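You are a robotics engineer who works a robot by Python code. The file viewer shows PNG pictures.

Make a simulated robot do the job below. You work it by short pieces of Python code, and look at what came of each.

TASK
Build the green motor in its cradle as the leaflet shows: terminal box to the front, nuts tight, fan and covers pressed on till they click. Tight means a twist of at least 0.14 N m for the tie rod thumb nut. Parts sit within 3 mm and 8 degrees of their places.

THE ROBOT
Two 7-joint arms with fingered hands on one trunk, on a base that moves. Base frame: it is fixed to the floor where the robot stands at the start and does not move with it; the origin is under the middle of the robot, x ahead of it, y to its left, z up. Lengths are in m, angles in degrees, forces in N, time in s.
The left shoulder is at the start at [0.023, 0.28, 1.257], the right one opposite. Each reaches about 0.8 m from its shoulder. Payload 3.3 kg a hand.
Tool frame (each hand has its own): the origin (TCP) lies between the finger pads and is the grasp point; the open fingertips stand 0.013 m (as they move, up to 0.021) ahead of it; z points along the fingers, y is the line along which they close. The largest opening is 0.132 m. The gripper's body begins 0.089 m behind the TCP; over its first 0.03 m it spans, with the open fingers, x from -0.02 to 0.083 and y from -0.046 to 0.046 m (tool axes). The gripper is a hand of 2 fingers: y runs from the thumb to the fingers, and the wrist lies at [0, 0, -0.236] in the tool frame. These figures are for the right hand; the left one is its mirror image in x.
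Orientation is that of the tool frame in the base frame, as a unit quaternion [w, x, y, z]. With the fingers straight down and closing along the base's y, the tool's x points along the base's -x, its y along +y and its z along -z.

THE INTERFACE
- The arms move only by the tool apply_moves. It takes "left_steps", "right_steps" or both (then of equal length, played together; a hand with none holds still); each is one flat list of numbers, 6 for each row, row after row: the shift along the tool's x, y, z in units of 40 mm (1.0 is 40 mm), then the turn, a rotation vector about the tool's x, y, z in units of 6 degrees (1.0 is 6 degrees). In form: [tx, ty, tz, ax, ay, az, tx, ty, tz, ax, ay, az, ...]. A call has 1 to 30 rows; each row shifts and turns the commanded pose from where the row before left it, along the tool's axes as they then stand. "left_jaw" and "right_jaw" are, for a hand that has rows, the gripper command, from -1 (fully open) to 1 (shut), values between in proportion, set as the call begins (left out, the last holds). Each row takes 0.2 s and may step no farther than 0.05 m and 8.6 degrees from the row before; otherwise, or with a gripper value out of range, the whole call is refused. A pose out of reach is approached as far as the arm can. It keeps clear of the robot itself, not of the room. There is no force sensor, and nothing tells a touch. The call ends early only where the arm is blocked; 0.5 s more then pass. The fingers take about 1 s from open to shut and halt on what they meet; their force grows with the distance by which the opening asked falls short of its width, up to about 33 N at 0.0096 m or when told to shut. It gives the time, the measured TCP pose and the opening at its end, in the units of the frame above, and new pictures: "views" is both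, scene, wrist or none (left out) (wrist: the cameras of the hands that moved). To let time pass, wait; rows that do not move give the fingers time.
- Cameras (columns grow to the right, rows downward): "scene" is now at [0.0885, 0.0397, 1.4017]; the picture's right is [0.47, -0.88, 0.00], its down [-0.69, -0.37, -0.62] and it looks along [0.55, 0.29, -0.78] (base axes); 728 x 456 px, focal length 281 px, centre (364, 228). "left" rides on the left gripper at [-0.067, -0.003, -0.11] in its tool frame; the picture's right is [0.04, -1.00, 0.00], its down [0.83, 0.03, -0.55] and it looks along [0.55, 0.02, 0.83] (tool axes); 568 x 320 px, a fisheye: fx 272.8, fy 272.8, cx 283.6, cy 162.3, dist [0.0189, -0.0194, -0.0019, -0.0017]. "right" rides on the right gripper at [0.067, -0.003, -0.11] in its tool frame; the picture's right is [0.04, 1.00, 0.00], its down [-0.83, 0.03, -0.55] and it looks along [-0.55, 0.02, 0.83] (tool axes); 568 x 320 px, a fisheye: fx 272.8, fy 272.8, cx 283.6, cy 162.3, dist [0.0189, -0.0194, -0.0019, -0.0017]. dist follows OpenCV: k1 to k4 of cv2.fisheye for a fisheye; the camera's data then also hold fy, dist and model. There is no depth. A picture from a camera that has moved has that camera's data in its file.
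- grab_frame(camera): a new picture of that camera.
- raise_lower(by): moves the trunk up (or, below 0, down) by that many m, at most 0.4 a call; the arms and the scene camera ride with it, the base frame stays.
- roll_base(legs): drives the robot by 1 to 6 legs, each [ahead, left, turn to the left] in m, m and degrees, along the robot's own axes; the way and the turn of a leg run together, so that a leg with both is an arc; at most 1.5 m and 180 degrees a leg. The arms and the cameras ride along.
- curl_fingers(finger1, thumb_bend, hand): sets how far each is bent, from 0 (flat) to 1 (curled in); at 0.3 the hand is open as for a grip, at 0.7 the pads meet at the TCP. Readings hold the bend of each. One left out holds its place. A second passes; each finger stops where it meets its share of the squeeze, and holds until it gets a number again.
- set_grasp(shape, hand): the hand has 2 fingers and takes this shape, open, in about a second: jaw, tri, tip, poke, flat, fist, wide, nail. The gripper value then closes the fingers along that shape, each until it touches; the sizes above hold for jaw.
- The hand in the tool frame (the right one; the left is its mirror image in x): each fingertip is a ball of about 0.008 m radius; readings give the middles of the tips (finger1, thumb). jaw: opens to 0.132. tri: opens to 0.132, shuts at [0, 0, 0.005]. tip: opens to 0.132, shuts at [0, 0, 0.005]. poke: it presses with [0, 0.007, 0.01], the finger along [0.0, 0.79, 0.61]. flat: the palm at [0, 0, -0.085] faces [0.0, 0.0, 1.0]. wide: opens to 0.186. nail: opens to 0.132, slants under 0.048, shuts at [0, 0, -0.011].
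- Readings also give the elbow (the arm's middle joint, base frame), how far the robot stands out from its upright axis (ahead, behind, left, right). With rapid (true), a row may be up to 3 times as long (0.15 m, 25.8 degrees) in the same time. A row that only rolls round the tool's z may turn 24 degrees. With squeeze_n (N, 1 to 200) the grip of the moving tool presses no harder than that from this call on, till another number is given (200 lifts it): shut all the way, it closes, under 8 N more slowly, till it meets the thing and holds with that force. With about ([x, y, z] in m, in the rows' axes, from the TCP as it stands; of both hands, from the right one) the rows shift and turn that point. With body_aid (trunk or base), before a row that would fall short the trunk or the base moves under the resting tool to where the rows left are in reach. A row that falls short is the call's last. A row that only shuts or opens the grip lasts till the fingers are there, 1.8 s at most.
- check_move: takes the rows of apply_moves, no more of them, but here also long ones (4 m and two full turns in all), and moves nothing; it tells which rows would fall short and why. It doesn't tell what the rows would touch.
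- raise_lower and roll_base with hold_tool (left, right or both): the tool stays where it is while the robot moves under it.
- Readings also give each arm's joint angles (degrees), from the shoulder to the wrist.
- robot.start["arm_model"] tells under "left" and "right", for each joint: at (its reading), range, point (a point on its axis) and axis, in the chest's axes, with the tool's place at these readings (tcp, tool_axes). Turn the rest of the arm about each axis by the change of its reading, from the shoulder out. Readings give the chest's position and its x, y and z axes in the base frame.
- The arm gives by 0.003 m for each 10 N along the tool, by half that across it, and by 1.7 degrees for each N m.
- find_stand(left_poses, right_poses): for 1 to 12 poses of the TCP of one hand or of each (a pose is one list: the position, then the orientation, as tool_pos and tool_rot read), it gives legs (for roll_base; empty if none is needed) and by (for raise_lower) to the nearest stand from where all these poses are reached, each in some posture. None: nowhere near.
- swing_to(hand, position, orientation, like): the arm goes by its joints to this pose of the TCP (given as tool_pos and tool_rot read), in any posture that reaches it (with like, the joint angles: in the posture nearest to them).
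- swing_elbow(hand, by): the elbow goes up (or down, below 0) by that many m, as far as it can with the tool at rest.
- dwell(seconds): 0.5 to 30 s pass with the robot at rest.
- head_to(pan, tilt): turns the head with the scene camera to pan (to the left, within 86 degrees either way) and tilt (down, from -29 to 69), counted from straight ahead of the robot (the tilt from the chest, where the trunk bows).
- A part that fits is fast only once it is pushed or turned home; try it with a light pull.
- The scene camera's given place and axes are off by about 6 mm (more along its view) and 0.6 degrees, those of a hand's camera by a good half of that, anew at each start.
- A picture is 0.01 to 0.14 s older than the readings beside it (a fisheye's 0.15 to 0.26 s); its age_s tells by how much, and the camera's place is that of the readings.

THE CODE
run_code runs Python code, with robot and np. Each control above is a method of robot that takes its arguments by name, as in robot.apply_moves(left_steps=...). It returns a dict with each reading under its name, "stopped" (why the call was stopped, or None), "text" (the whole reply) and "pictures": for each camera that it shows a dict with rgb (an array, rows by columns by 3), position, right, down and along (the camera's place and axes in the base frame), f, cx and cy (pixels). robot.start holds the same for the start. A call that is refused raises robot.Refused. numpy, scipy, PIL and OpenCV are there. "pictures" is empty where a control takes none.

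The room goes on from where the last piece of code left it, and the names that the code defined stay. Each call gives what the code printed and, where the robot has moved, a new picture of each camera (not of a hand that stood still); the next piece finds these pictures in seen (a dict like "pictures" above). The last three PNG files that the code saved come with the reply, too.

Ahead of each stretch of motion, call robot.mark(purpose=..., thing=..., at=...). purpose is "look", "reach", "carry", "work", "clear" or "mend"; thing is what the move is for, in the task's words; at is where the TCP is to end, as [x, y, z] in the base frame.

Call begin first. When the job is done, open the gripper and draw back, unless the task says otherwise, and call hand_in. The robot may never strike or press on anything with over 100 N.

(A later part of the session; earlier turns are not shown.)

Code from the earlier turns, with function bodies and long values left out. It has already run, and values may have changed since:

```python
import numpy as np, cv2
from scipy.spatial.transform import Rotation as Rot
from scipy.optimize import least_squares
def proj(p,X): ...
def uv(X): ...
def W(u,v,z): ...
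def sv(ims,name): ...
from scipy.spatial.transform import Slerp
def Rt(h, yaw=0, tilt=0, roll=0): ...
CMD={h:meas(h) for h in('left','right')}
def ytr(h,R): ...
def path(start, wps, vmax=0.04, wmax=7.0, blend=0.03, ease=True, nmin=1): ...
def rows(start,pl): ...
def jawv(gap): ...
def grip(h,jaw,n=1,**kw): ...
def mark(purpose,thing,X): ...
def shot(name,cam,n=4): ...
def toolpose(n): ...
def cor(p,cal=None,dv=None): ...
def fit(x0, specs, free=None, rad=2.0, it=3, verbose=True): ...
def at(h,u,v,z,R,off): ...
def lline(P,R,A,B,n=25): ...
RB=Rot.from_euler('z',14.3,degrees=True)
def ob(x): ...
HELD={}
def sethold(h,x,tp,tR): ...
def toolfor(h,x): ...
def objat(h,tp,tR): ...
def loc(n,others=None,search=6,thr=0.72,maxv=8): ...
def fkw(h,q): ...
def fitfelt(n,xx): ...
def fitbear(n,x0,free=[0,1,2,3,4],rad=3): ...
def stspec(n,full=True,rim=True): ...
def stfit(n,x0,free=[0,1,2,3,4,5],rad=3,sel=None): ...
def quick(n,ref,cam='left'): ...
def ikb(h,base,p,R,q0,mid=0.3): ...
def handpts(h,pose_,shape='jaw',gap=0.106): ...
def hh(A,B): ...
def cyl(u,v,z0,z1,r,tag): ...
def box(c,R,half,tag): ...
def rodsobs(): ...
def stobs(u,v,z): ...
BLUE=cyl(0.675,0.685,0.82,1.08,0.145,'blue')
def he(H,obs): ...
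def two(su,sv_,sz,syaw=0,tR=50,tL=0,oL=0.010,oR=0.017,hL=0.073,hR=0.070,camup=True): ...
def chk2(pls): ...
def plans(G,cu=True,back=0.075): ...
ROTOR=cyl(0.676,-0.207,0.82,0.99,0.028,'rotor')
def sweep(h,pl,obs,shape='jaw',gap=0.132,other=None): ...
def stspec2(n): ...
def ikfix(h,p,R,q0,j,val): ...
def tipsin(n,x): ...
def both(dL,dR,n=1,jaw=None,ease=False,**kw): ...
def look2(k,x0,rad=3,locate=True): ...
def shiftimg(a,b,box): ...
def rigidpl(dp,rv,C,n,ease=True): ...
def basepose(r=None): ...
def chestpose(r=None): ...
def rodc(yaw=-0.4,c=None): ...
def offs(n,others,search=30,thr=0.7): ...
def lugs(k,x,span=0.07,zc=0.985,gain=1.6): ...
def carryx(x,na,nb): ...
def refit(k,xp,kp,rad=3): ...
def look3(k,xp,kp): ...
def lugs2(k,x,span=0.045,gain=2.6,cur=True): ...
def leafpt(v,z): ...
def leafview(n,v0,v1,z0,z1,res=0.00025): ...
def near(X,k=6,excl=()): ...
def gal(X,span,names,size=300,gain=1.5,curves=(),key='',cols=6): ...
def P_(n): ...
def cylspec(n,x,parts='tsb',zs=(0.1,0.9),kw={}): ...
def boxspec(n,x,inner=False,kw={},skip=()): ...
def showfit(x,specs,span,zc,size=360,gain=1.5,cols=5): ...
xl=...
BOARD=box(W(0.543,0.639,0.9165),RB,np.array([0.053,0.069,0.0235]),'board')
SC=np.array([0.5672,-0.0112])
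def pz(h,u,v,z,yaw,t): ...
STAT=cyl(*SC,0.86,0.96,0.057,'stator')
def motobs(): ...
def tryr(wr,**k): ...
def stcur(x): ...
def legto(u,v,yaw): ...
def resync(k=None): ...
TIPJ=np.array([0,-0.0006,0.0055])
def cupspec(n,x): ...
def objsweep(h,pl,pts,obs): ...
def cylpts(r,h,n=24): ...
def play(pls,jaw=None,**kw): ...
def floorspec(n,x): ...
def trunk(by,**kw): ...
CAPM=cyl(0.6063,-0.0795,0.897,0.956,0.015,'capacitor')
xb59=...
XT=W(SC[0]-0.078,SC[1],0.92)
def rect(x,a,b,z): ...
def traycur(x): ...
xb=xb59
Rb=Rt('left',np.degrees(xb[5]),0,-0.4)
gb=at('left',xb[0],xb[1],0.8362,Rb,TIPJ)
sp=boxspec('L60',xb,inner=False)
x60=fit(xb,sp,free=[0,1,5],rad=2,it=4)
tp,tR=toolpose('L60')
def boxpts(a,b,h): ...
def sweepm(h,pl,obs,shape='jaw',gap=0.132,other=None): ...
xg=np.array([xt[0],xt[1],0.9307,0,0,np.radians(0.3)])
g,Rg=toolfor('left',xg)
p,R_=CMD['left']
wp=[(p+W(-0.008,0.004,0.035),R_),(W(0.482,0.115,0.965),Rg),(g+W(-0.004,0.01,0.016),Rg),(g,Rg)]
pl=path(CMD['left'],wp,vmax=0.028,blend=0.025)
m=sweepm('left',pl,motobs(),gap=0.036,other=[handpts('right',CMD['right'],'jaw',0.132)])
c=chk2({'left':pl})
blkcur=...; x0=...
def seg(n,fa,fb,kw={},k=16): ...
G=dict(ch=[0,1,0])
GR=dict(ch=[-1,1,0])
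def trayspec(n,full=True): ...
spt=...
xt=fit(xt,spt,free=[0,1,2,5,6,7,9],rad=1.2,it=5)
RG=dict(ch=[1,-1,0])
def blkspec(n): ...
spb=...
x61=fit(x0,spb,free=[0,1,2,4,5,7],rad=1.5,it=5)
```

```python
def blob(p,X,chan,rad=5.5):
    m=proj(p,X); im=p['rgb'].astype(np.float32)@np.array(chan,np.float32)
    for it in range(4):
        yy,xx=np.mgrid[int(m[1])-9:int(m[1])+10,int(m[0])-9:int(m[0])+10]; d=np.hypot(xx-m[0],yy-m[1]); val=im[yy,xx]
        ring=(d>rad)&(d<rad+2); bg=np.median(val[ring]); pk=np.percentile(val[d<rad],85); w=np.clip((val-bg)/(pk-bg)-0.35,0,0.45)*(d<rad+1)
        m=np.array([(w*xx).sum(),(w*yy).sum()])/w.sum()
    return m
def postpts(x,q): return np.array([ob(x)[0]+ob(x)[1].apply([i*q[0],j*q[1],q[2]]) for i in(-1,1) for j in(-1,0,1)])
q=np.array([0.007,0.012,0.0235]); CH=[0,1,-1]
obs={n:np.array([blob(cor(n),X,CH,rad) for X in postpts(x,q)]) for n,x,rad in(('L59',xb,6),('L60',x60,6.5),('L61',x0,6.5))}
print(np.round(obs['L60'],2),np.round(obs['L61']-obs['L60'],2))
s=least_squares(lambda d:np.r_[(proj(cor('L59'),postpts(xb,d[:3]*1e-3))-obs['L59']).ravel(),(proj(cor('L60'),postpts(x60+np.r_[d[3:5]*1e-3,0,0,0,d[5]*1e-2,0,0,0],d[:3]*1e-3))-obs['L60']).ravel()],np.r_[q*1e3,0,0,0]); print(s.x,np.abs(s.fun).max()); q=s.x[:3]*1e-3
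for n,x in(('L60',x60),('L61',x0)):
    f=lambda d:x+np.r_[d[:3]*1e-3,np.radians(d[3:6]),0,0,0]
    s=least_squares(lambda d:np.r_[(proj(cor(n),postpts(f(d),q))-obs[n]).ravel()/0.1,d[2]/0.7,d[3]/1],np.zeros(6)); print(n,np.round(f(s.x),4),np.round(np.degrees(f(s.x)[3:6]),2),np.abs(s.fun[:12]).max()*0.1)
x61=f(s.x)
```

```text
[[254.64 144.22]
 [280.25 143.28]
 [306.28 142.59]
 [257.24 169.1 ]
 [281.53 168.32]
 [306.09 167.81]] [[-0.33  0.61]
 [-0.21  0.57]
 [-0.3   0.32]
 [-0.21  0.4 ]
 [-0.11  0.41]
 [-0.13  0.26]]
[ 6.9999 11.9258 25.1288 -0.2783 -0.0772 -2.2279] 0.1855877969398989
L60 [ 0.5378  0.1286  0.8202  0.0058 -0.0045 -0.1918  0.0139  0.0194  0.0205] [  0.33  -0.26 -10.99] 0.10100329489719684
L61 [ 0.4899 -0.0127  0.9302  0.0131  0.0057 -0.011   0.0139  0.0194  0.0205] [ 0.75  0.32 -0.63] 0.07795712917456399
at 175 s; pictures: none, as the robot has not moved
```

```python
xt=np.array([0.4893,-0.0112,0.9125,0,0,np.radians(0.25),0.018,0.024,0.012,0.0152,0.021,0.004])
def aim(h,xgoal,n):
    # pose to command so that the held thing ends at xgoal, given the tool's measured pose in view n
    tp,tR=toolpose(n); g,Rg=toolfor(h,xgoal); CMD[h]=(tp,tR); return g,Rg
def blkpose(n,x):
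    o=np.array([blob(cor(n),X,CH,6.5) for X in postpts(x,q)]); f=lambda d:x+np.r_[d[:3]*1e-3,np.radians(d[3:6]),0,0,0]
    s=least_squares(lambda d:np.r_[(proj(cor(n),postpts(f(d),q))-o).ravel()/0.1,d[2]/0.7,d[3]/1],np.zeros(6)); print(n,np.round(f(s.x)[:3],4),np.round(np.degrees(f(s.x)[3:6]),2)); return f(s.x)
sethold('left',x61,*toolpose('L61'))
g,Rg=aim('left',[xt[0],xt[1],0.9265,0.002,0.002,xt[5]],'L61'); play({'left':[(g,Rg)]})
for n,c_,k in(('L62','left',10),('R62','right',6)): shot(n,c_,k); loc(n)
x62=blkpose('L62',np.r_[objat('left',*toolpose('L62')),xb[6:]])
sv([gal(XT+[0,0,0.012],0.085,['L62','R62'],size=700,gain=2.4,cols=2,curves=blkcur(x62)[:1]+traycur(xt)[1:2])],'a.png')
```

```text
left t 175.7 stop None uvz [ 0.4894 -0.011   0.9483] ytr [-0.05  0.21 -0.14] err mm [0.6 0.  0.5] deg [ 0.04 -0.04 -0.02] gap 0.0355 tips [[0.0, 0.0253, 0.0051], [-0.0006, -0.0268, 0.0038]] q [107.3, -3.6, -106.8, 119.1, -66.6, 5.5, 120.8]
L62 matches [('S57', 230), ('S61', 212), ('S55', 201), ('S56', 189), ('S50', 188), ('S58', 179), ('L61', 171), ('S6', 169)]
S6 L62 80 0.56 | S50 L62 80 0.59 | S55 L62 80 0.46 | S56 L62 80 0.44 | S57 L62 80 0.56 | S58 L62 80 0.43 | L61 L62 80 0.34 | S61 L62 80 0.47 | 
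L62 [ 2.2  0.4 -0.3] [-0.1  -0.05  0.05] | 
tool [ 0.4898 -0.0096  0.9483] [-0.15  0.32 -0.17]
R62 matches [('R57', 301), ('R61', 298), ('R58', 296), ('R56', 282), ('R55', 244), ('R51', 232), ('S52', 211), ('S55', 210)]
R51 R62 80 0.20 | S52 R62 80 0.31 | R55 R62 80 0.17 | S55 R62 80 0.26 | R56 R62 80 0.16 | R57 R62 80 0.13 | R58 R62 80 0.14 | R61 R62 80 0.08 | 
R62 [ 0.4 -0.1 -0.2] [0.   0.08 0.14] | 
tool [ 0.497  -0.2704  0.9526] [44.71 -0.19  0.21]
L62 [ 0.4903 -0.0097  0.927 ] [ 0.19 -0.03  0.14]
at 176 s; pictures: scene, left, a.png
```

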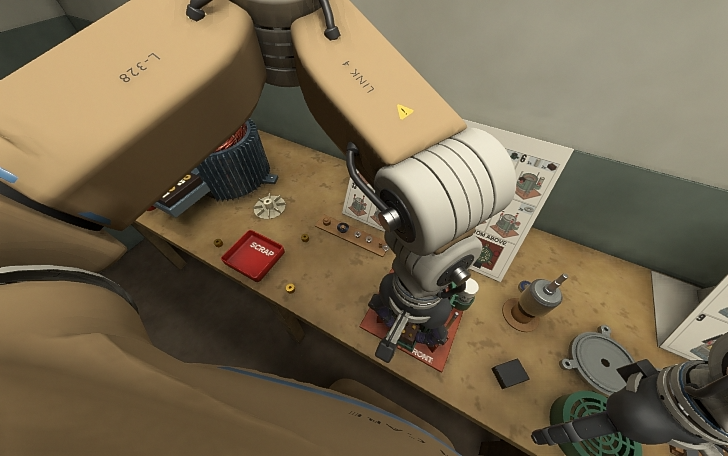

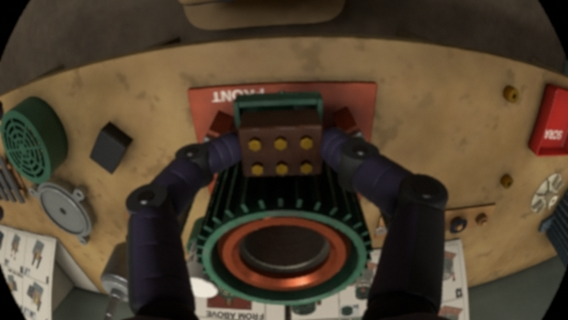

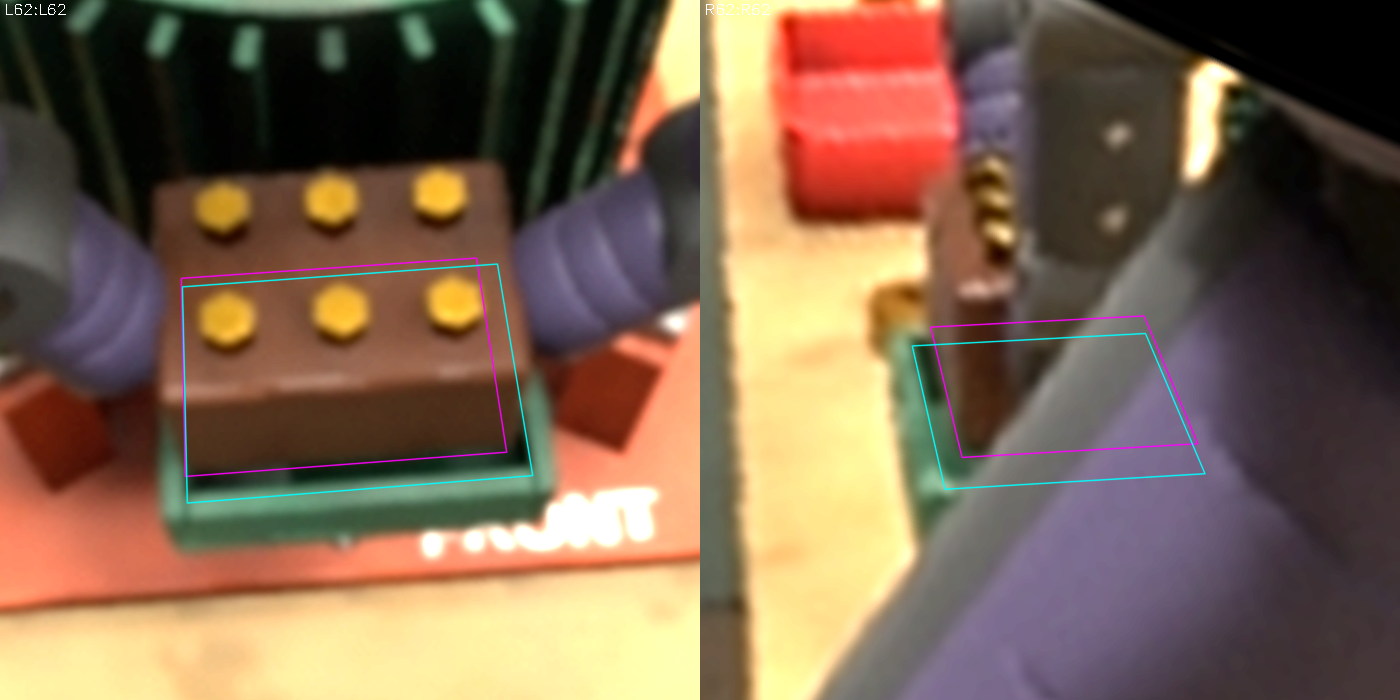

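```python
sethold('left',x62,*toolpose('L62'))
p,R_=CMD['left']; p1=p+W(-0.0009,-0.0014,-0.0008); play({'left':[(p1,R_)]*2})
for n,c_,k in(('L63','left',10),('R63','right',6)): shot(n,c_,k); loc(n)
x63=blkpose('L63',np.r_[objat('left',*toolpose('L63')),xb[6:]])
sv([gal(XT+[0,0,0.012],0.085,['L63','R63'],size=700,gain=2.4,cols=2,curves=blkcur(x63)[:1]+traycur(xt)[1:2])],'a.png')
```

```text
left t 176.4 stop None uvz [ 0.4874 -0.0123  0.9447] ytr [-0.16  0.09 -0.24] err mm [-0.6  0.2 -2.3] deg [-0.06 -0.17  0.1 ] gap 0.0355 tips [[0.0, 0.0253, 0.0051], [-0.0006, -0.0268, 0.0038]] q [107.1, -4.0, -106.8, 119.0, -66.7, 5.4, 121.0]
L63 matches [('L62', 171), ('S57', 146), ('S61', 107), ('L61', 101), ('S0', 97), ('S56', 95), ('S1', 95), ('S2', 93)]
S0 L63 80 0.37 | S1 L63 80 0.49 | S2 L63 80 0.46 | S56 L63 80 0.39 | S57 L63 80 0.52 | L61 L63 80 0.36 | S61 L63 80 0.36 | L62 L63 80 0.31 | 
L63 [ 1.6  1.2 -0.9] [-0.14  0.06  0.06] | 
tool [ 0.4886 -0.0113  0.947 ] [-0.24  0.29 -0.14]
R63 matches [('R57', 299), ('R62', 297), ('R61', 297), ('R58', 294), ('R56', 281), ('R55', 242), ('R51', 232), ('S55', 211)]
R51 R63 80 0.20 | R55 R63 80 0.17 | S55 R63 80 0.27 | R56 R63 80 0.18 | R57 R63 80 0.13 | R58 R63 80 0.10 | R61 R63 80 0.07 | R62 R63 80 0.08 | 
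R63 [ 0.5 -0.2 -0.2] [-0.    0.05  0.14] | 
tool [ 0.4969 -0.2704  0.9526] [44.7  -0.19  0.23]
L63 [ 0.489  -0.0114  0.9257] [0.19 0.13 0.12]
at 176 s; pictures: scene, a.png
```

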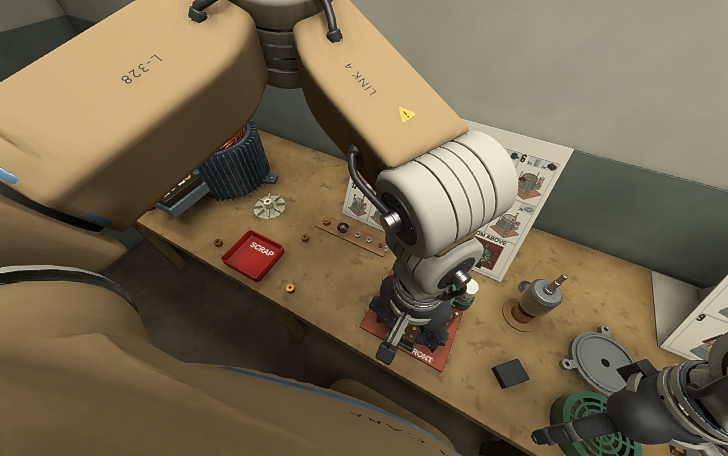

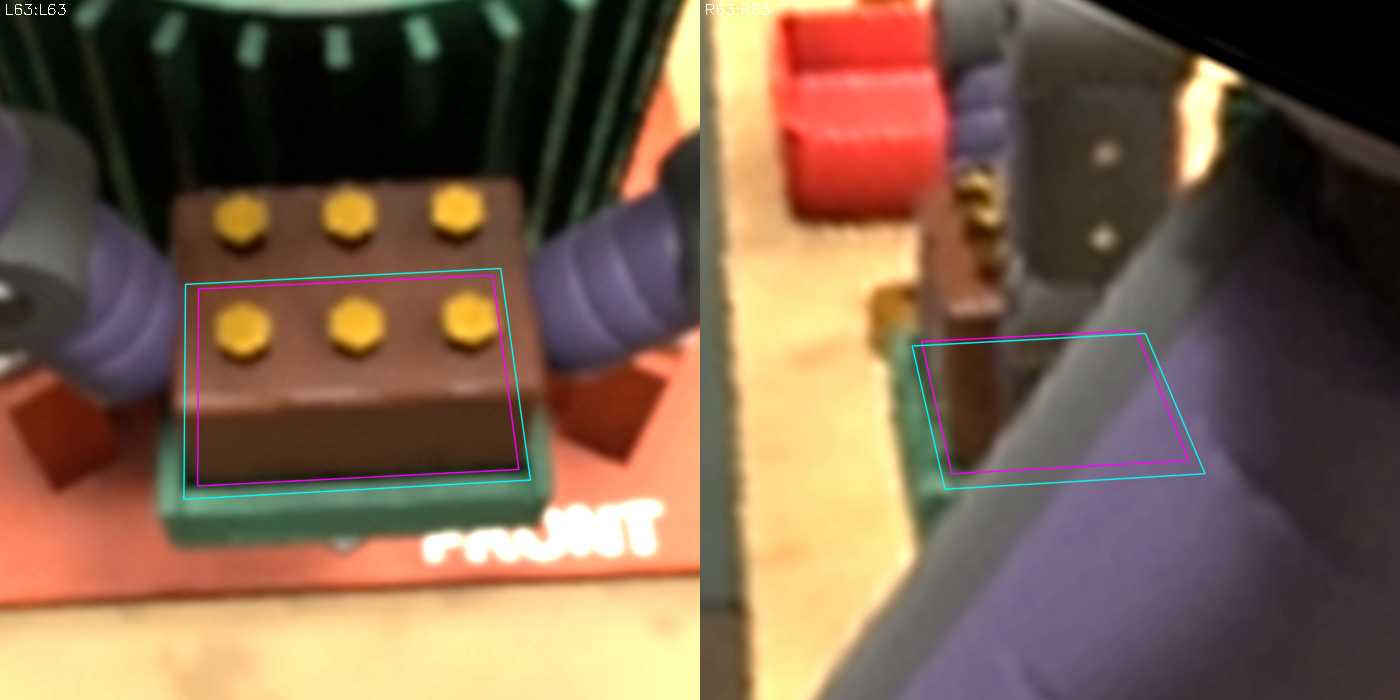

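```python
sethold('left',x63,*toolpose('L63'))
p,R_=CMD['left']; p1=p+W(0.0004,0.0001,0); play({'left':[(p1-[0,0,z],R_) for z in(0.0015,0.004,0.007,0.0088)]})
for n,c_,k in(('L64','left',10),('R64','right',6)): shot(n,c_,k); loc(n)
x64=blkpose('L64',np.r_[objat('left',*toolpose('L64')),xb[6:]])
sv([gal(XT+[0,0,0.012],0.085,['L64','R64'],size=700,gain=2.4,cols=2,curves=blkcur(x64)[1:]+traycur(xt)[1:2])],'a.png')
```

```text
left t 177.5 stop None uvz [ 0.4882 -0.0109  0.9421] ytr [-0.16  0.28 -0.5 ] err mm [-0.1  1.4  3.9] deg [-0.31  0.03  0.09] gap 0.0369 tips [[-0.0007, 0.0239, 0.0042], [-0.0004, -0.0267, 0.0052]] q [106.2, -3.9, -107.4, 118.8, -66.4, 4.2, 120.6]
L64 matches [('S57', 209), ('S61', 182), ('L62', 172), ('S55', 165), ('S56', 163), ('L61', 161), ('S58', 160), ('L63', 158)]
S55 L64 80 0.50 | S56 L64 80 0.47 | S57 L64 80 0.54 | S58 L64 80 0.50 | L61 L64 80 0.34 | S61 L64 80 0.46 | L62 L64 80 0.36 | L63 L64 80 0.26 | 
L64 [-0.1  0.7 -1.3] [-0.05  0.03  0.14] | 
tool [ 0.4885 -0.0119  0.9436] [-0.21  0.35 -0.38]
R64 matches [('R61', 300), ('R57', 299), ('R63', 298), ('R62', 297), ('R58', 294), ('R56', 283), ('R55', 246), ('R51', 233)]
R51 R64 80 0.21 | R55 R64 80 0.17 | R56 R64 80 0.18 | R57 R64 80 0.12 | R58 R64 80 0.10 | R61 R64 80 0.10 | R62 R64 80 0.07 | R63 R64 80 0.08 | 
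R64 [ 0.5 -0.1 -0.3] [-0.    0.05  0.13] | 
tool [ 0.4968 -0.2703  0.9527] [44.7  -0.19  0.23]
L64 [ 0.4893 -0.0122  0.9234] [-5.12 -0.06  0.32]
at 177 s; pictures: scene, left, a.png
```

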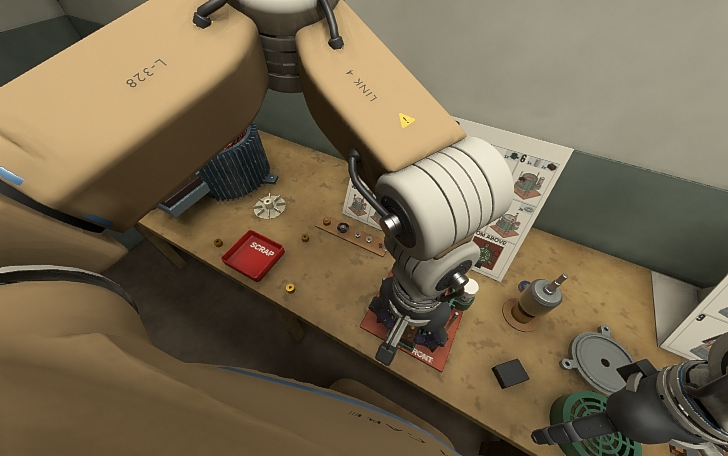

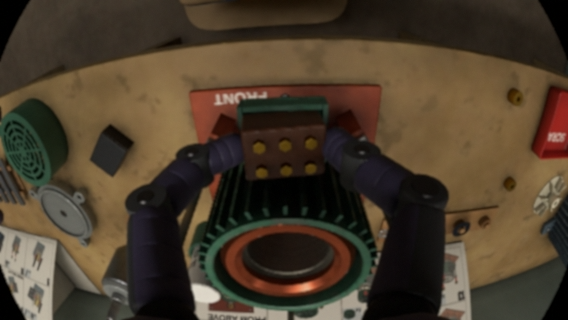

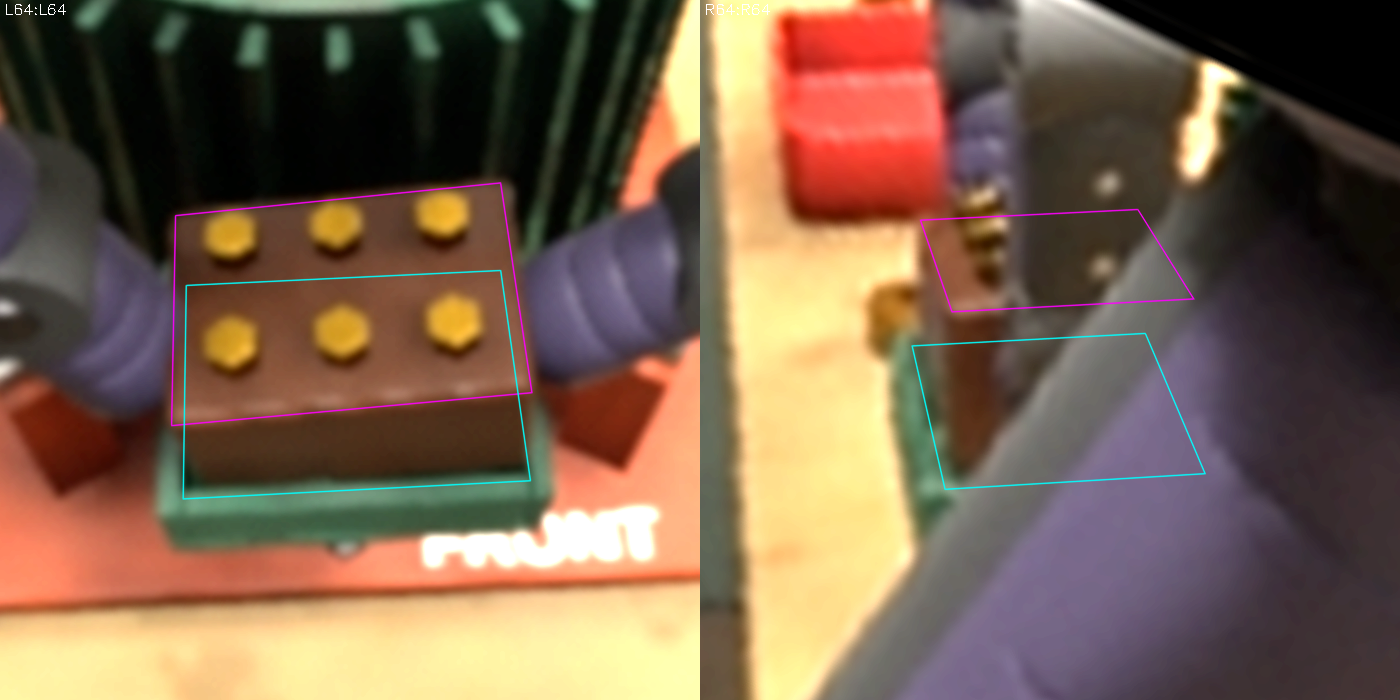

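```python
p,R_=CMD['left']; mark('mend','terminal block',p)
play({'left':[(p+W(0,0.0002,0.0035),R_),(p+W(0,0.0009,0.0055),R_),(p+W(0,0.0011,0.0055),R_)]})
sethold('left',x64,*toolpose('L64'))
for n,c_,k in(('L65','left',10),): shot(n,c_,k); loc(n)
x65=blkpose('L65',np.r_[objat('left',*toolpose('L65')),xb[6:]])
sv([gal(XT+[0,0,0.012],0.07,['L65'],size=700,gain=2.6,cols=1,curves=blkcur(x65)[:1]+traycur(xt)[1:2]),gal(XT+[0,0,0.012],0.07,['L65'],size=700,gain=3.2,cols=1)],'a.png')
```

```text
left t 178.4 stop None uvz [ 0.4871 -0.0109  0.9434] ytr [-0.16  0.33 -0.16] err mm [-1.3  0.3 -0.3] deg [0.03 0.07 0.1 ] gap 0.0351 tips [[-0.0005, 0.0257, 0.0052], [0.0, -0.0253, 0.0042]] q [106.5, -3.8, -107.1, 119.2, -66.7, 4.7, 120.9]
L65 matches [('S57', 243), ('S61', 226), ('S55', 218), ('S56', 210), ('S58', 205), ('S50', 201), ('S42', 186), ('L64', 178)]
S42 L65 80 0.72 | S50 L65 80 0.57 | S55 L65 80 0.52 | S56 L65 80 0.54 | S57 L65 80 0.56 | S58 L65 80 0.51 | S61 L65 80 0.50 | L64 L65 80 0.21 | 
L65 [ 0.9  1.1 -0.6] [-0.04 -0.06  0.  ] | 
tool [ 0.4883 -0.0106  0.9446] [-0.19  0.33 -0.26]
L65 [ 0.489  -0.0121  0.9244] [-3.67 -0.11  0.18]
at 178 s; pictures: scene, a.png
```

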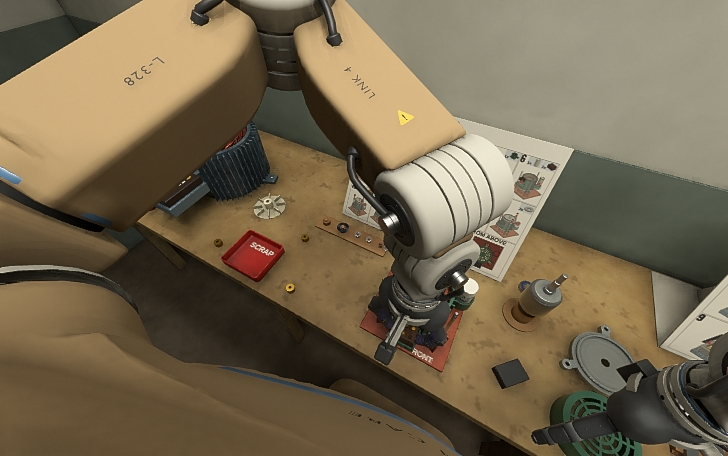

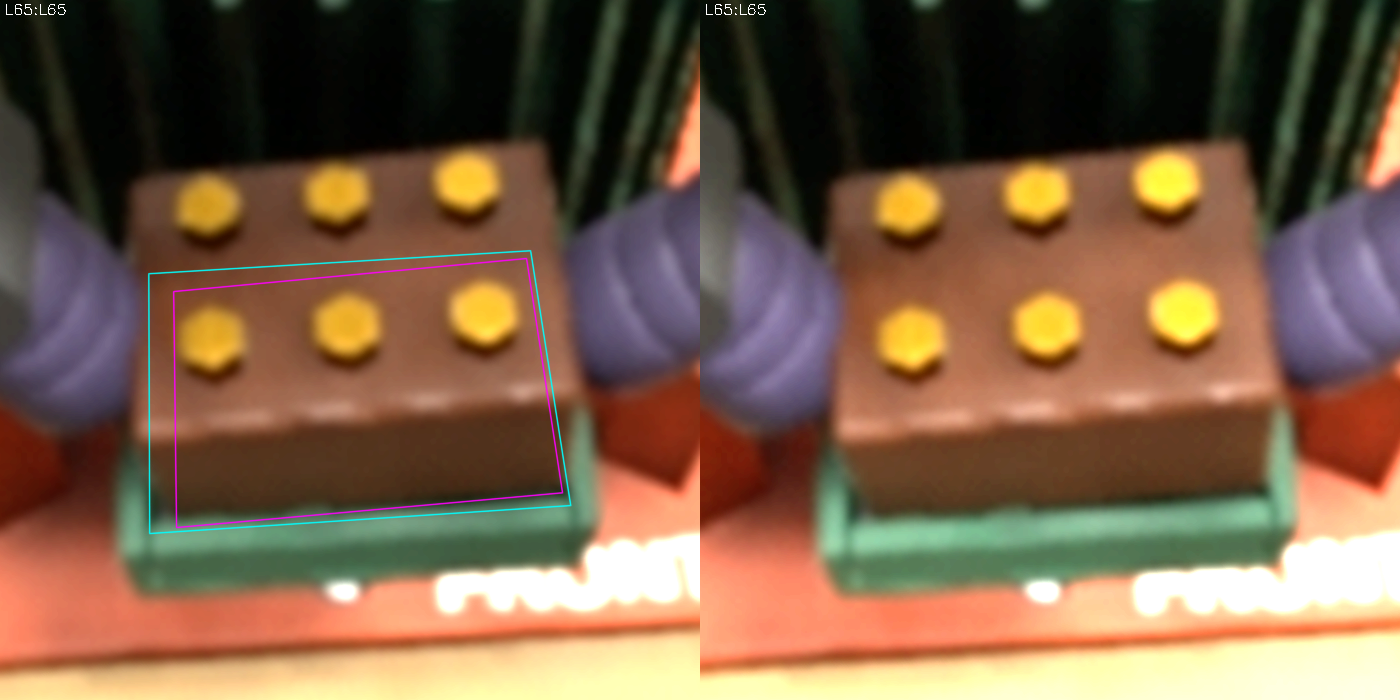

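```python
p,R_=CMD['left']; mark('carry','terminal block',p-[0,0,0.007])
play({'left':[(p+W(0.0002,0.0011,0.0002),R_),(p+W(0.0002,0.0012,-0.001),R_),(p+W(0.0002,0.0014,-0.003),R_),(p+W(0.0002,0.0014,-0.005),R_)]})
sethold('left',x65,*toolpose('L65'))
for n,c_,k in(('L66','left',10),): shot(n,c_,k); loc(n)
x66=blkpose('L66',np.r_[objat('left',*toolpose('L66')),xb[6:]])
sv([gal(XT+[0,0,0.012],0.07,['L66'],size=700,gain=2.6,cols=1,curves=blkcur(x66)[:1]+traycur(xt)[1:2]),gal(XT+[0,0,0.012],0.07,['L66'],size=700,gain=3.2,cols=1)],'a.png')
```

```text
left t 179.5 stop None uvz [ 0.4885 -0.0108  0.9391] ytr [-0.16  0.33 -0.16] err mm [-0.1 -0.9  0.4] deg [0.03 0.07 0.1 ] gap 0.0353 tips [[-0.0005, 0.0257, 0.0052], [0.0, -0.0253, 0.0042]] q [105.9, -3.8, -107.7, 118.8, -66.5, 4.1, 120.4]
L66 matches [('S57', 210), ('L64', 176), ('S61', 171), ('L65', 167), ('L63', 166), ('L61', 165), ('L62', 164), ('S55', 145)]
S55 L66 80 0.44 | S57 L66 80 0.58 | L61 L66 80 0.30 | S61 L66 80 0.38 | L62 L66 80 0.40 | L63 L66 80 0.33 | L64 L66 80 0.23 | L65 L66 80 0.30 | 
L66 [ 1.   0.4 -2.3] [ 0.02 -0.01  0.06] | 
tool [ 0.4881 -0.0098  0.9409] [-0.21  0.27 -0.13]
L66 [ 0.4886 -0.0113  0.9204] [-2.34 -0.1  -0.01]
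at 180 s; pictures: scene, left, a.png
```

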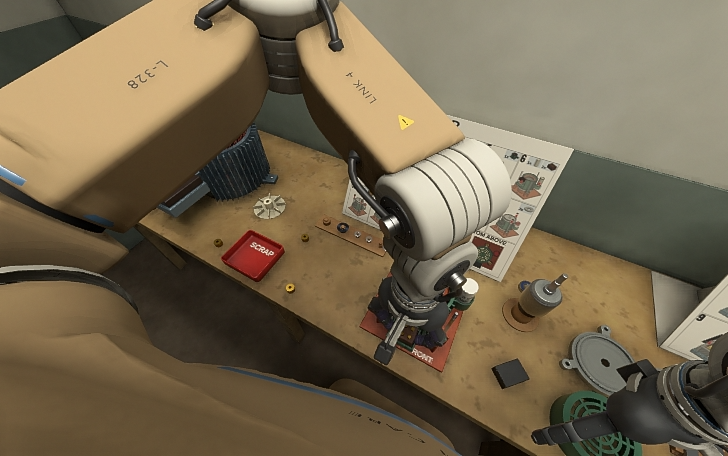

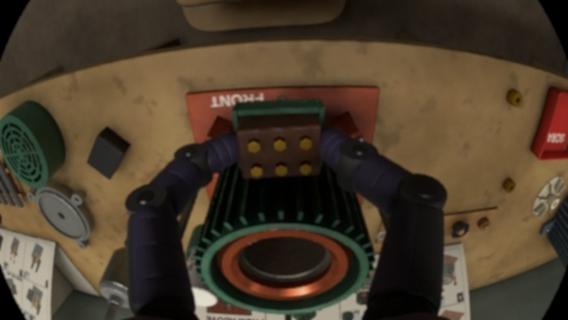

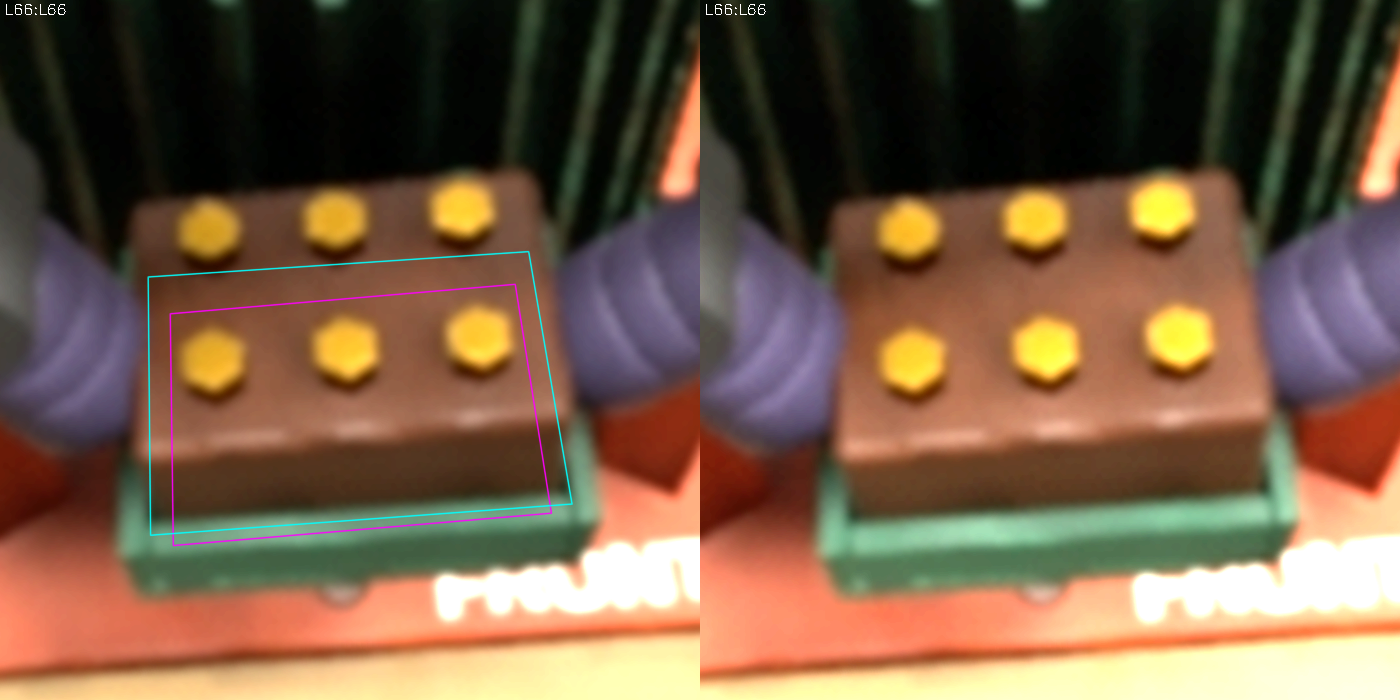

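```python
p,R_=CMD['left']
play({'left':[(p+W(0.0003,0,-0.0015),R_),(p+W(0.0003,0,-0.003),R_)]})
mark('clear','terminal block',p+[0,0,0.05])
play({'left':[CMD['left']]*2},{'left':jawv(0.06)})
p=CMD['left'][0]
plL=path(CMD['left'],[(p+W(-0.004,0,0.045),R_)],vmax=0.02)
r=play({'left':plL})
shot('L67','left',10); loc('L67')
x67=blkpose('L67',np.r_[0.489,-0.0112,0.9168,0,0,0,xb[6:]])
spl=boxspec('R63',xl)+boxspec('R55',xl)+boxspec('R7',xl)+boxspec('L19',xl)+boxspec('S61',xl); xl=fit(xl,spl,free=[0,1,5,6,7,8],rad=1.5,it=4); print(np.degrees(xl[5]))
sv([gal(XT+[0,0,0.012],0.07,['L67'],size=600,gain=2.6,cols=1,curves=blkcur(x67)[1:]+traycur(xt)[:1]),showfit(xl,spl[:12],0.08,0.01,size=600,cols=2)],'a.png')
```

```text
left t 180.2 stop None uvz [ 0.4878 -0.0102  0.9388] ytr [-0.05  0.28 -0.5 ] err mm [-1.1 -0.3  3.1] deg [-0.31  0.03 -0.02] gap 0.0354 tips [[-0.0005, 0.0257, 0.0052], [0.0, -0.0253, 0.0042]] q [105.7, -3.6, -107.8, 118.9, -66.3, 3.6, 120.2]
left t 181.6 stop None uvz [ 0.4876 -0.0098  0.936 ] ytr [-0.05  0.2  -0.26] err mm [-1.3  0.   0.3] deg [-0.07 -0.06 -0.02] gap 0.0605 tips [[-0.0001, 0.0379, 0.0056], [-0.0007, -0.0386, 0.0043]] q [105.5, -3.8, -108.1, 118.7, -66.4, 3.6, 120.3]
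left t 183.0 stop None uvz [ 0.4848 -0.009   0.9799] ytr [-0.05  0.2  -0.26] err mm [-0.1  0.8 -0.8] deg [-0.07 -0.06 -0.02] gap 0.0604 tips [[-0.0001, 0.0379, 0.0056], [-0.0007, -0.0386, 0.0043]] q [112.2, -2.1, -102.5, 121.9, -67.5, 10.8, 123.2]
L67 matches [('S57', 255), ('S56', 208), ('S50', 205), ('S55', 204), ('S61', 202), ('S58', 202), ('S0', 175), ('S6', 173)]
S0 L67 80 0.49 | S6 L67 80 0.62 | S50 L67 80 0.69 | S55 L67 80 0.56 | S56 L67 80 0.62 | S57 L67 80 0.63 | S58 L67 80 0.51 | S61 L67 80 0.52 | 
L67 [ 1.6  0.2 -0.6] [-0.12 -0.05  0.1 ] | 
tool [ 0.4853 -0.0084  0.9802] [-0.19  0.36 -0.2 ]
L67 [ 0.4885 -0.0102  0.9166] [ 0.04  1.92 -0.3 ]
fit [ 0.5478 -0.2069  0.82    0.      0.      0.7752  0.0178  0.0237  0.0201] n [14, 14, 14, 14, 14, 14, 14, 14, 14, 14, 14, 14, 14, 14, 14, 14, 14, 14, 14, 14, 14, 14, 14, 14, 14, 14, 14, 14, 14, 14] mad [0.42, 0.08, 0.2, 0.12, 0.13, 0.2, 0.41, 0.12, 0.2, 0.29, 0.08, 0.18, 0.08, 0.33, 0.21, 0.05, 0.06, 0.08, 0.21, 0.29, 0.07, 0.34, 0.2, 0.58, 0.08, 0.08, 0.07, 0.3, 0.19, 0.08]
44.41292595039143
at 183 s; pictures: scene, left, a.png
```

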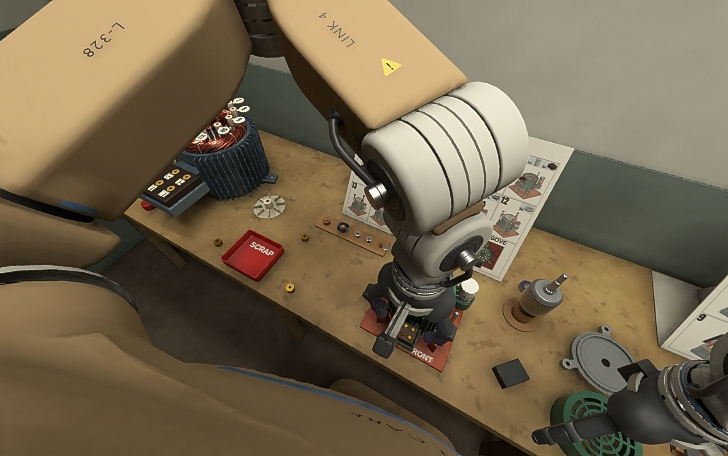

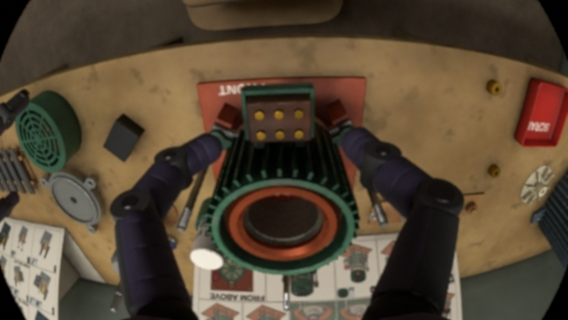

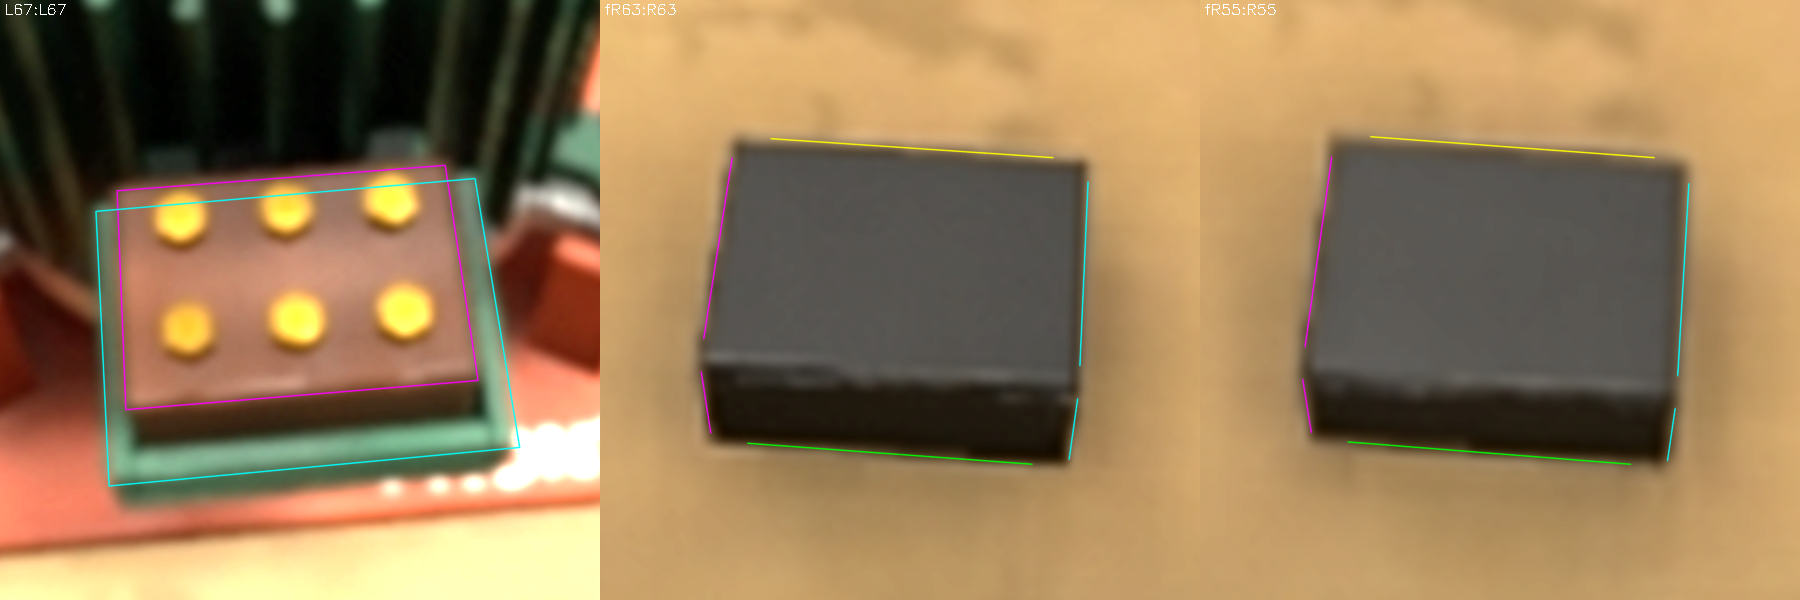

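```python
xb=np.r_[0.4893,-0.0103,0.9166,0,0,0,xb[6:]]
def motobs(): return [STAT,CAPM,box(W(0.4893,-0.011,0.927),RB,np.array([0.018,0.024,0.015]),'box')]+rodsobs()+stobs(*SC,0.8717)[1:]
COVER=cyl(0.515,-0.335,0.82,0.865,0.058,'cover')
CMD['left']=toolpose('L67'); CMD['right']=toolpose('R64')
Rl=Rt('right',np.degrees(xl[5]),0); gl=at('right',xl[0],xl[1],0.8325,Rl,TIPJ)
plR=path(CMD['right'],[(gl+[0,0,0.05],Rl),(gl+[0,0,0.006],Rl)],vmax=0.02)
plL=path(CMD['left'],[(W(0.465,0.10,1.0),Rt('left',-10,0)),(W(0.44,0.40,1.0),Rt('left',-45,10))],vmax=0.04)
n=max(len(plR),len(plL))+1; plR+= [plR[-1]]*(n-len(plR))
m=min(sweepm('left',plL,motobs()+[BLUE,BOARD],gap=0.06),sweepm('right',plR,motobs()+[ROTOR,COVER],gap=0.09))
c=chk2({'left':plL,'right':plR})
if 'every row' in c['text'] and m>5:
    mark('reach','black terminal box cover',gl); r=play({'left':plL,'right':plR},{'right':jawv(0.068)})
    shot('R68','right',6); loc('R68')
    spl=boxspec('R68',xl); xl68=fit(xl,spl,free=[0,1,5],rad=1.5,it=4); print(np.degrees(xl68[5]))
    sv([showfit(xl68,spl,0.1,0.01,size=600,cols=1)],'a.png')
```

```text
left clearance mm [('box', (25.8, 'distal', 0)), ('stator', (26.7, 'distal', 0)), ('rod120', (34.1, 'DIP', 0)), ('rod240', (38.6, 'DIP', 0)), ('board', (144.2, 'DIP', 11))]
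right clearance mm [('cover', (40.2, 'distal', 4)), ('rotor', (55.2, 'PIP', 6)), ('rod240', (80.7, 'PIP', 6)), ('stator', (94.5, 'PIP', 6))]
13 rows: left hand would fall short: row 4, 5, 6, 7, 8, 9, 10, 11, 12 (row 4: joint 4 at its end (1 is at the shoulder); short by 0.022 m and 3.0 degrees; another posture of the arm reaches the last pose; with body_aid the robot looks for a place from which the rows are in reach)
left fingertips at the last pose, as now bent (base frame): [[0.307, 0.461, 0.995], [0.346, 0.527, 0.996]]
right fingertips at the last pose, as now bent (base frame): [[0.519, -0.024, 0.839], [0.647, -0.101, 0.839]]
at 183 s; pictures: scene
```

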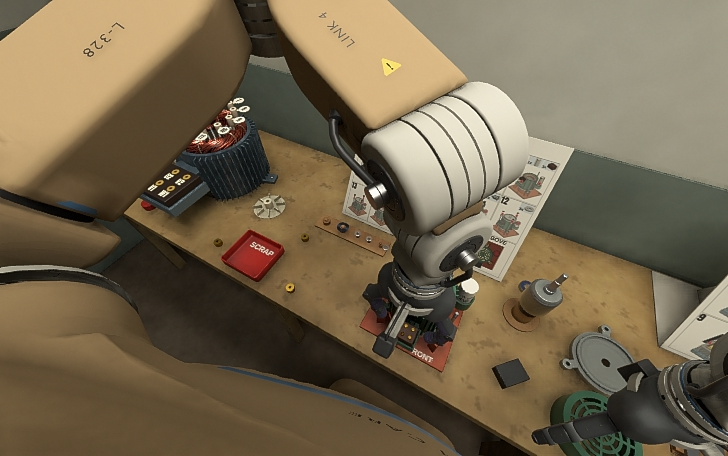

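```python
plL=path(CMD['left'],[(W(0.485,0.06,1.005),Rt('left',-5,0)),(W(0.525,0.22,1.0),Rt('left',-25,0)),(W(0.475,0.41,1.0),Rt('left',-45,5))],vmax=0.04)
m=sweepm('left',plL,motobs()+[BLUE,BOARD],gap=0.06)
c=chk2({'left':plL,'right':plR})
if 'every row' in c['text'] and m>5:
    mark('reach','black terminal box cover',gl); r=play({'left':plL,'right':plR},{'right':jawv(0.068)})
    shot('R68','right',6); loc('R68')
    spl=boxspec('R68',xl); xl68=fit(xl,spl,free=[0,1,5],rad=1.5,it=4); print(np.degrees(xl68[5]))
    sv([showfit(xl68,spl,0.1,0.01,size=600,cols=1)],'a.png')
```

```text
left clearance mm [('stator', (26.1, 'distal', 0)), ('box', (26.6, 'distal', 0)), ('rod120', (33.2, 'DIP', 0)), ('rod240', (37.7, 'DIP', 0)), ('blue', (129.1, 'prox', 12))]
13 rows: left hand would fall short: row 11, 12, 13 (row 11: joint 3, 5 at its end (1 is at the shoulder); short by 0.01 m and 1.0 degrees; another posture of the arm reaches the last pose; with body_aid the robot looks for a place from which the rows are in reach)
left fingertips at the last pose, as now bent (base frame): [[0.338, 0.48, 0.995], [0.377, 0.546, 0.996]]
right fingertips at the last pose, as now bent (base frame): [[0.519, -0.024, 0.839], [0.647, -0.101, 0.839]]
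at 183 s; pictures: scene
```

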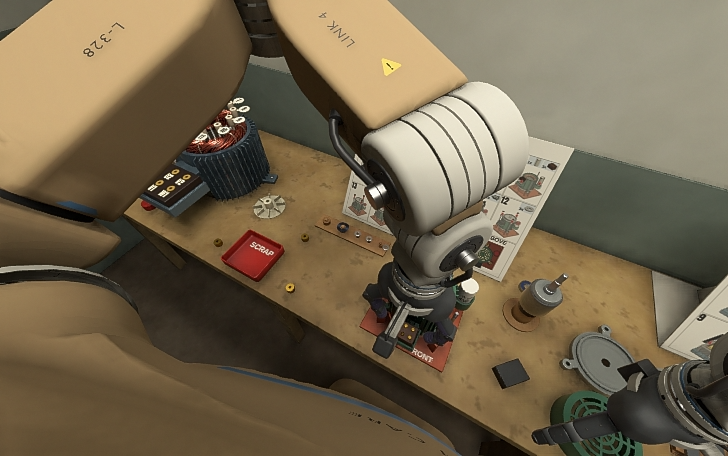

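```python
def tryp(h,wps,vmax=0.04,start=None,wmax=7):
    pl=path(CMD[h],wps,vmax=vmax,wmax=wmax); p2=pl if len(pl)<=30 else [pl[i] for i in np.linspace(0,len(pl)-1,30).astype(int)]
    r=robot.check_move(**{h+'_steps':rows(CMD[h],p2)}); print(len(pl),r['text'].split('\n')[0][:230]); return pl,'every row' in r['text']
for yaw,t in((-45,12),(-35,15),(-45,5)):
  for z in(0.96,0.92):
    Rc=Rt('left',yaw,t)
    tryp('left',[(W(0.485,0.07,1.0),Rt('left',-5,0)),(W(0.52,0.22,0.98),Rt('left',-25,0)),(W(0.44,0.40,z),Rc),(W(0.425,0.58,z),Rc),(W(0.47,0.604,0.90),Rc),(W(0.489,0.604,0.835),Rc)])
```

```text
21 left hand would fall short: row 10, 11, 12, 13, 14, 15, 16, 17 (row 10: joint 4, 5 at its end (1 is at the shoulder); short by 0.005 m and 1.0 degrees; another posture of the arm reaches the last pose; with body_aid the robot look
21 every row is in reach
21 left hand would fall short: row 9, 11, 12, 13, 14, 15, 16 (row 9: joint 3, 4 at its end (1 is at the shoulder); short by 0.01 m and 1.0 degrees; another posture of the arm reaches the last pose; with body_aid the robot looks for a
21 every row is in reach
21 left hand would fall short: row 11, 12, 13, 14, 15, 16 (row 11: joint 3, 5 at its end (1 is at the shoulder); short by 0.028 m and 3.0 degrees; another posture of the arm reaches the last pose; with body_aid the robot looks for a 
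21 every row is in reach
at 183 s; pictures: scene
```

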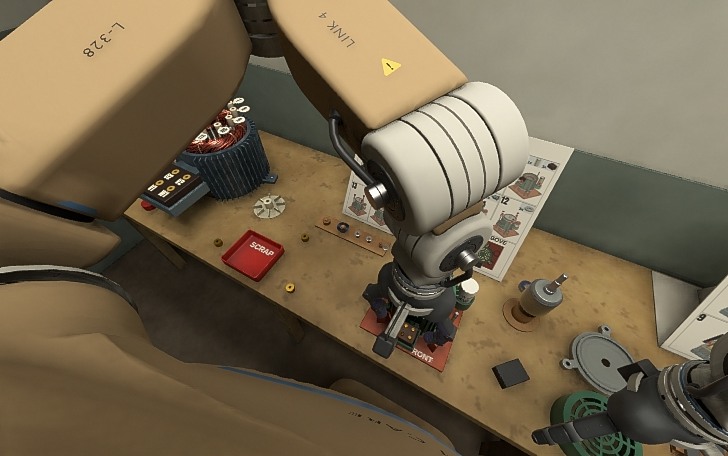

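```python
Rc=Rt('left',-45,10)
plL,ok=tryp('left',[(W(0.485,0.07,1.0),Rt('left',-5,0)),(W(0.52,0.22,0.97),Rt('left',-25,0)),(W(0.43,0.37,0.91),Rc)])
m=sweepm('left',plL,motobs()+[BLUE,BOARD],gap=0.06)
c=chk2({'left':plL,'right':plR})
if 'every row' in c['text'] and m>5:
    mark('reach','black terminal box cover',gl); r=play({'left':plL,'right':plR},{'right':jawv(0.068)})
    shot('R68','right',6); loc('R68')
    spl=boxspec('R68',xl); xl68=fit(xl,spl,free=[0,1,5],rad=1.5,it=4); print(np.degrees(xl68[5]))
    sv([showfit(xl68,spl,0.1,0.01,size=600,cols=1)],'a.png')
```

```text
12 every row is in reach
left clearance mm [('stator', (25.2, 'distal', 0)), ('box', (26.2, 'distal', 0)), ('rod120', (33.0, 'DIP', 0)), ('rod240', (37.8, 'DIP', 0)), ('board', (146.2, 'PIP', 11))]
13 rows: every row is in reach
left fingertips at the last pose, as now bent (base frame): [[0.305, 0.429, 0.905], [0.343, 0.496, 0.906]]
right fingertips at the last pose, as now bent (base frame): [[0.519, -0.024, 0.839], [0.647, -0.101, 0.839]]
left t 186.6 stop None uvz [0.4267 0.3693 0.9109] ytr [-44.66   9.98  -0.39] err mm [-3.3 -0.7  0.9] deg [-0.33 -0.02 -0.34] gap 0.0604 tips [[-0.0001, 0.0379, 0.0056], [-0.0007, -0.0386, 0.0043]] q [106.0, 104.3, -115.3, 137.5, -75.9, -7.8, -13.3]
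right t 186.6 stop None uvz [ 0.5488 -0.2042  0.8433] ytr [44.52 -0.11  0.2 ] err mm [ 1.4  2.3 -0.7] deg [ 0.2   0.11 -0.11] gap 0.0686 tips [[-0.0001, 0.0419, 0.0049], [0.0, -0.0424, 0.005]] q [88.5, 13.2, -115.0, 108.1, -66.3, -10.0, 49.5]
R68 matches [('S55', 202), ('R8', 200), ('S52', 198), ('R13', 198), ('R21', 196), ('S59', 192), ('S56', 192), ('S61', 188)]
R8 R68 80 0.39 | R13 R68 80 0.26 | R21 R68 80 0.29 | S52 R68 80 0.27 | S55 R68 80 0.26 | S56 R68 80 0.31 | S59 R68 80 0.27 | S61 R68 80 0.28 | 
R68 [ 0.2 -0.4 -0.6] [-0.07 -0.01  0.03] | 
tool [ 0.5484 -0.2047  0.8435] [44.49  0.03  0.19]
fit [ 0.5476 -0.2066  0.82    0.      0.      0.784   0.0178  0.0237  0.0201] n [14, 14, 14, 14, 14, 14] mad [0.41, 0.35, 0.2, 0.15, 0.04, 0.07]
44.92206637023853
at 187 s; pictures: scene, right, left, a.png
```

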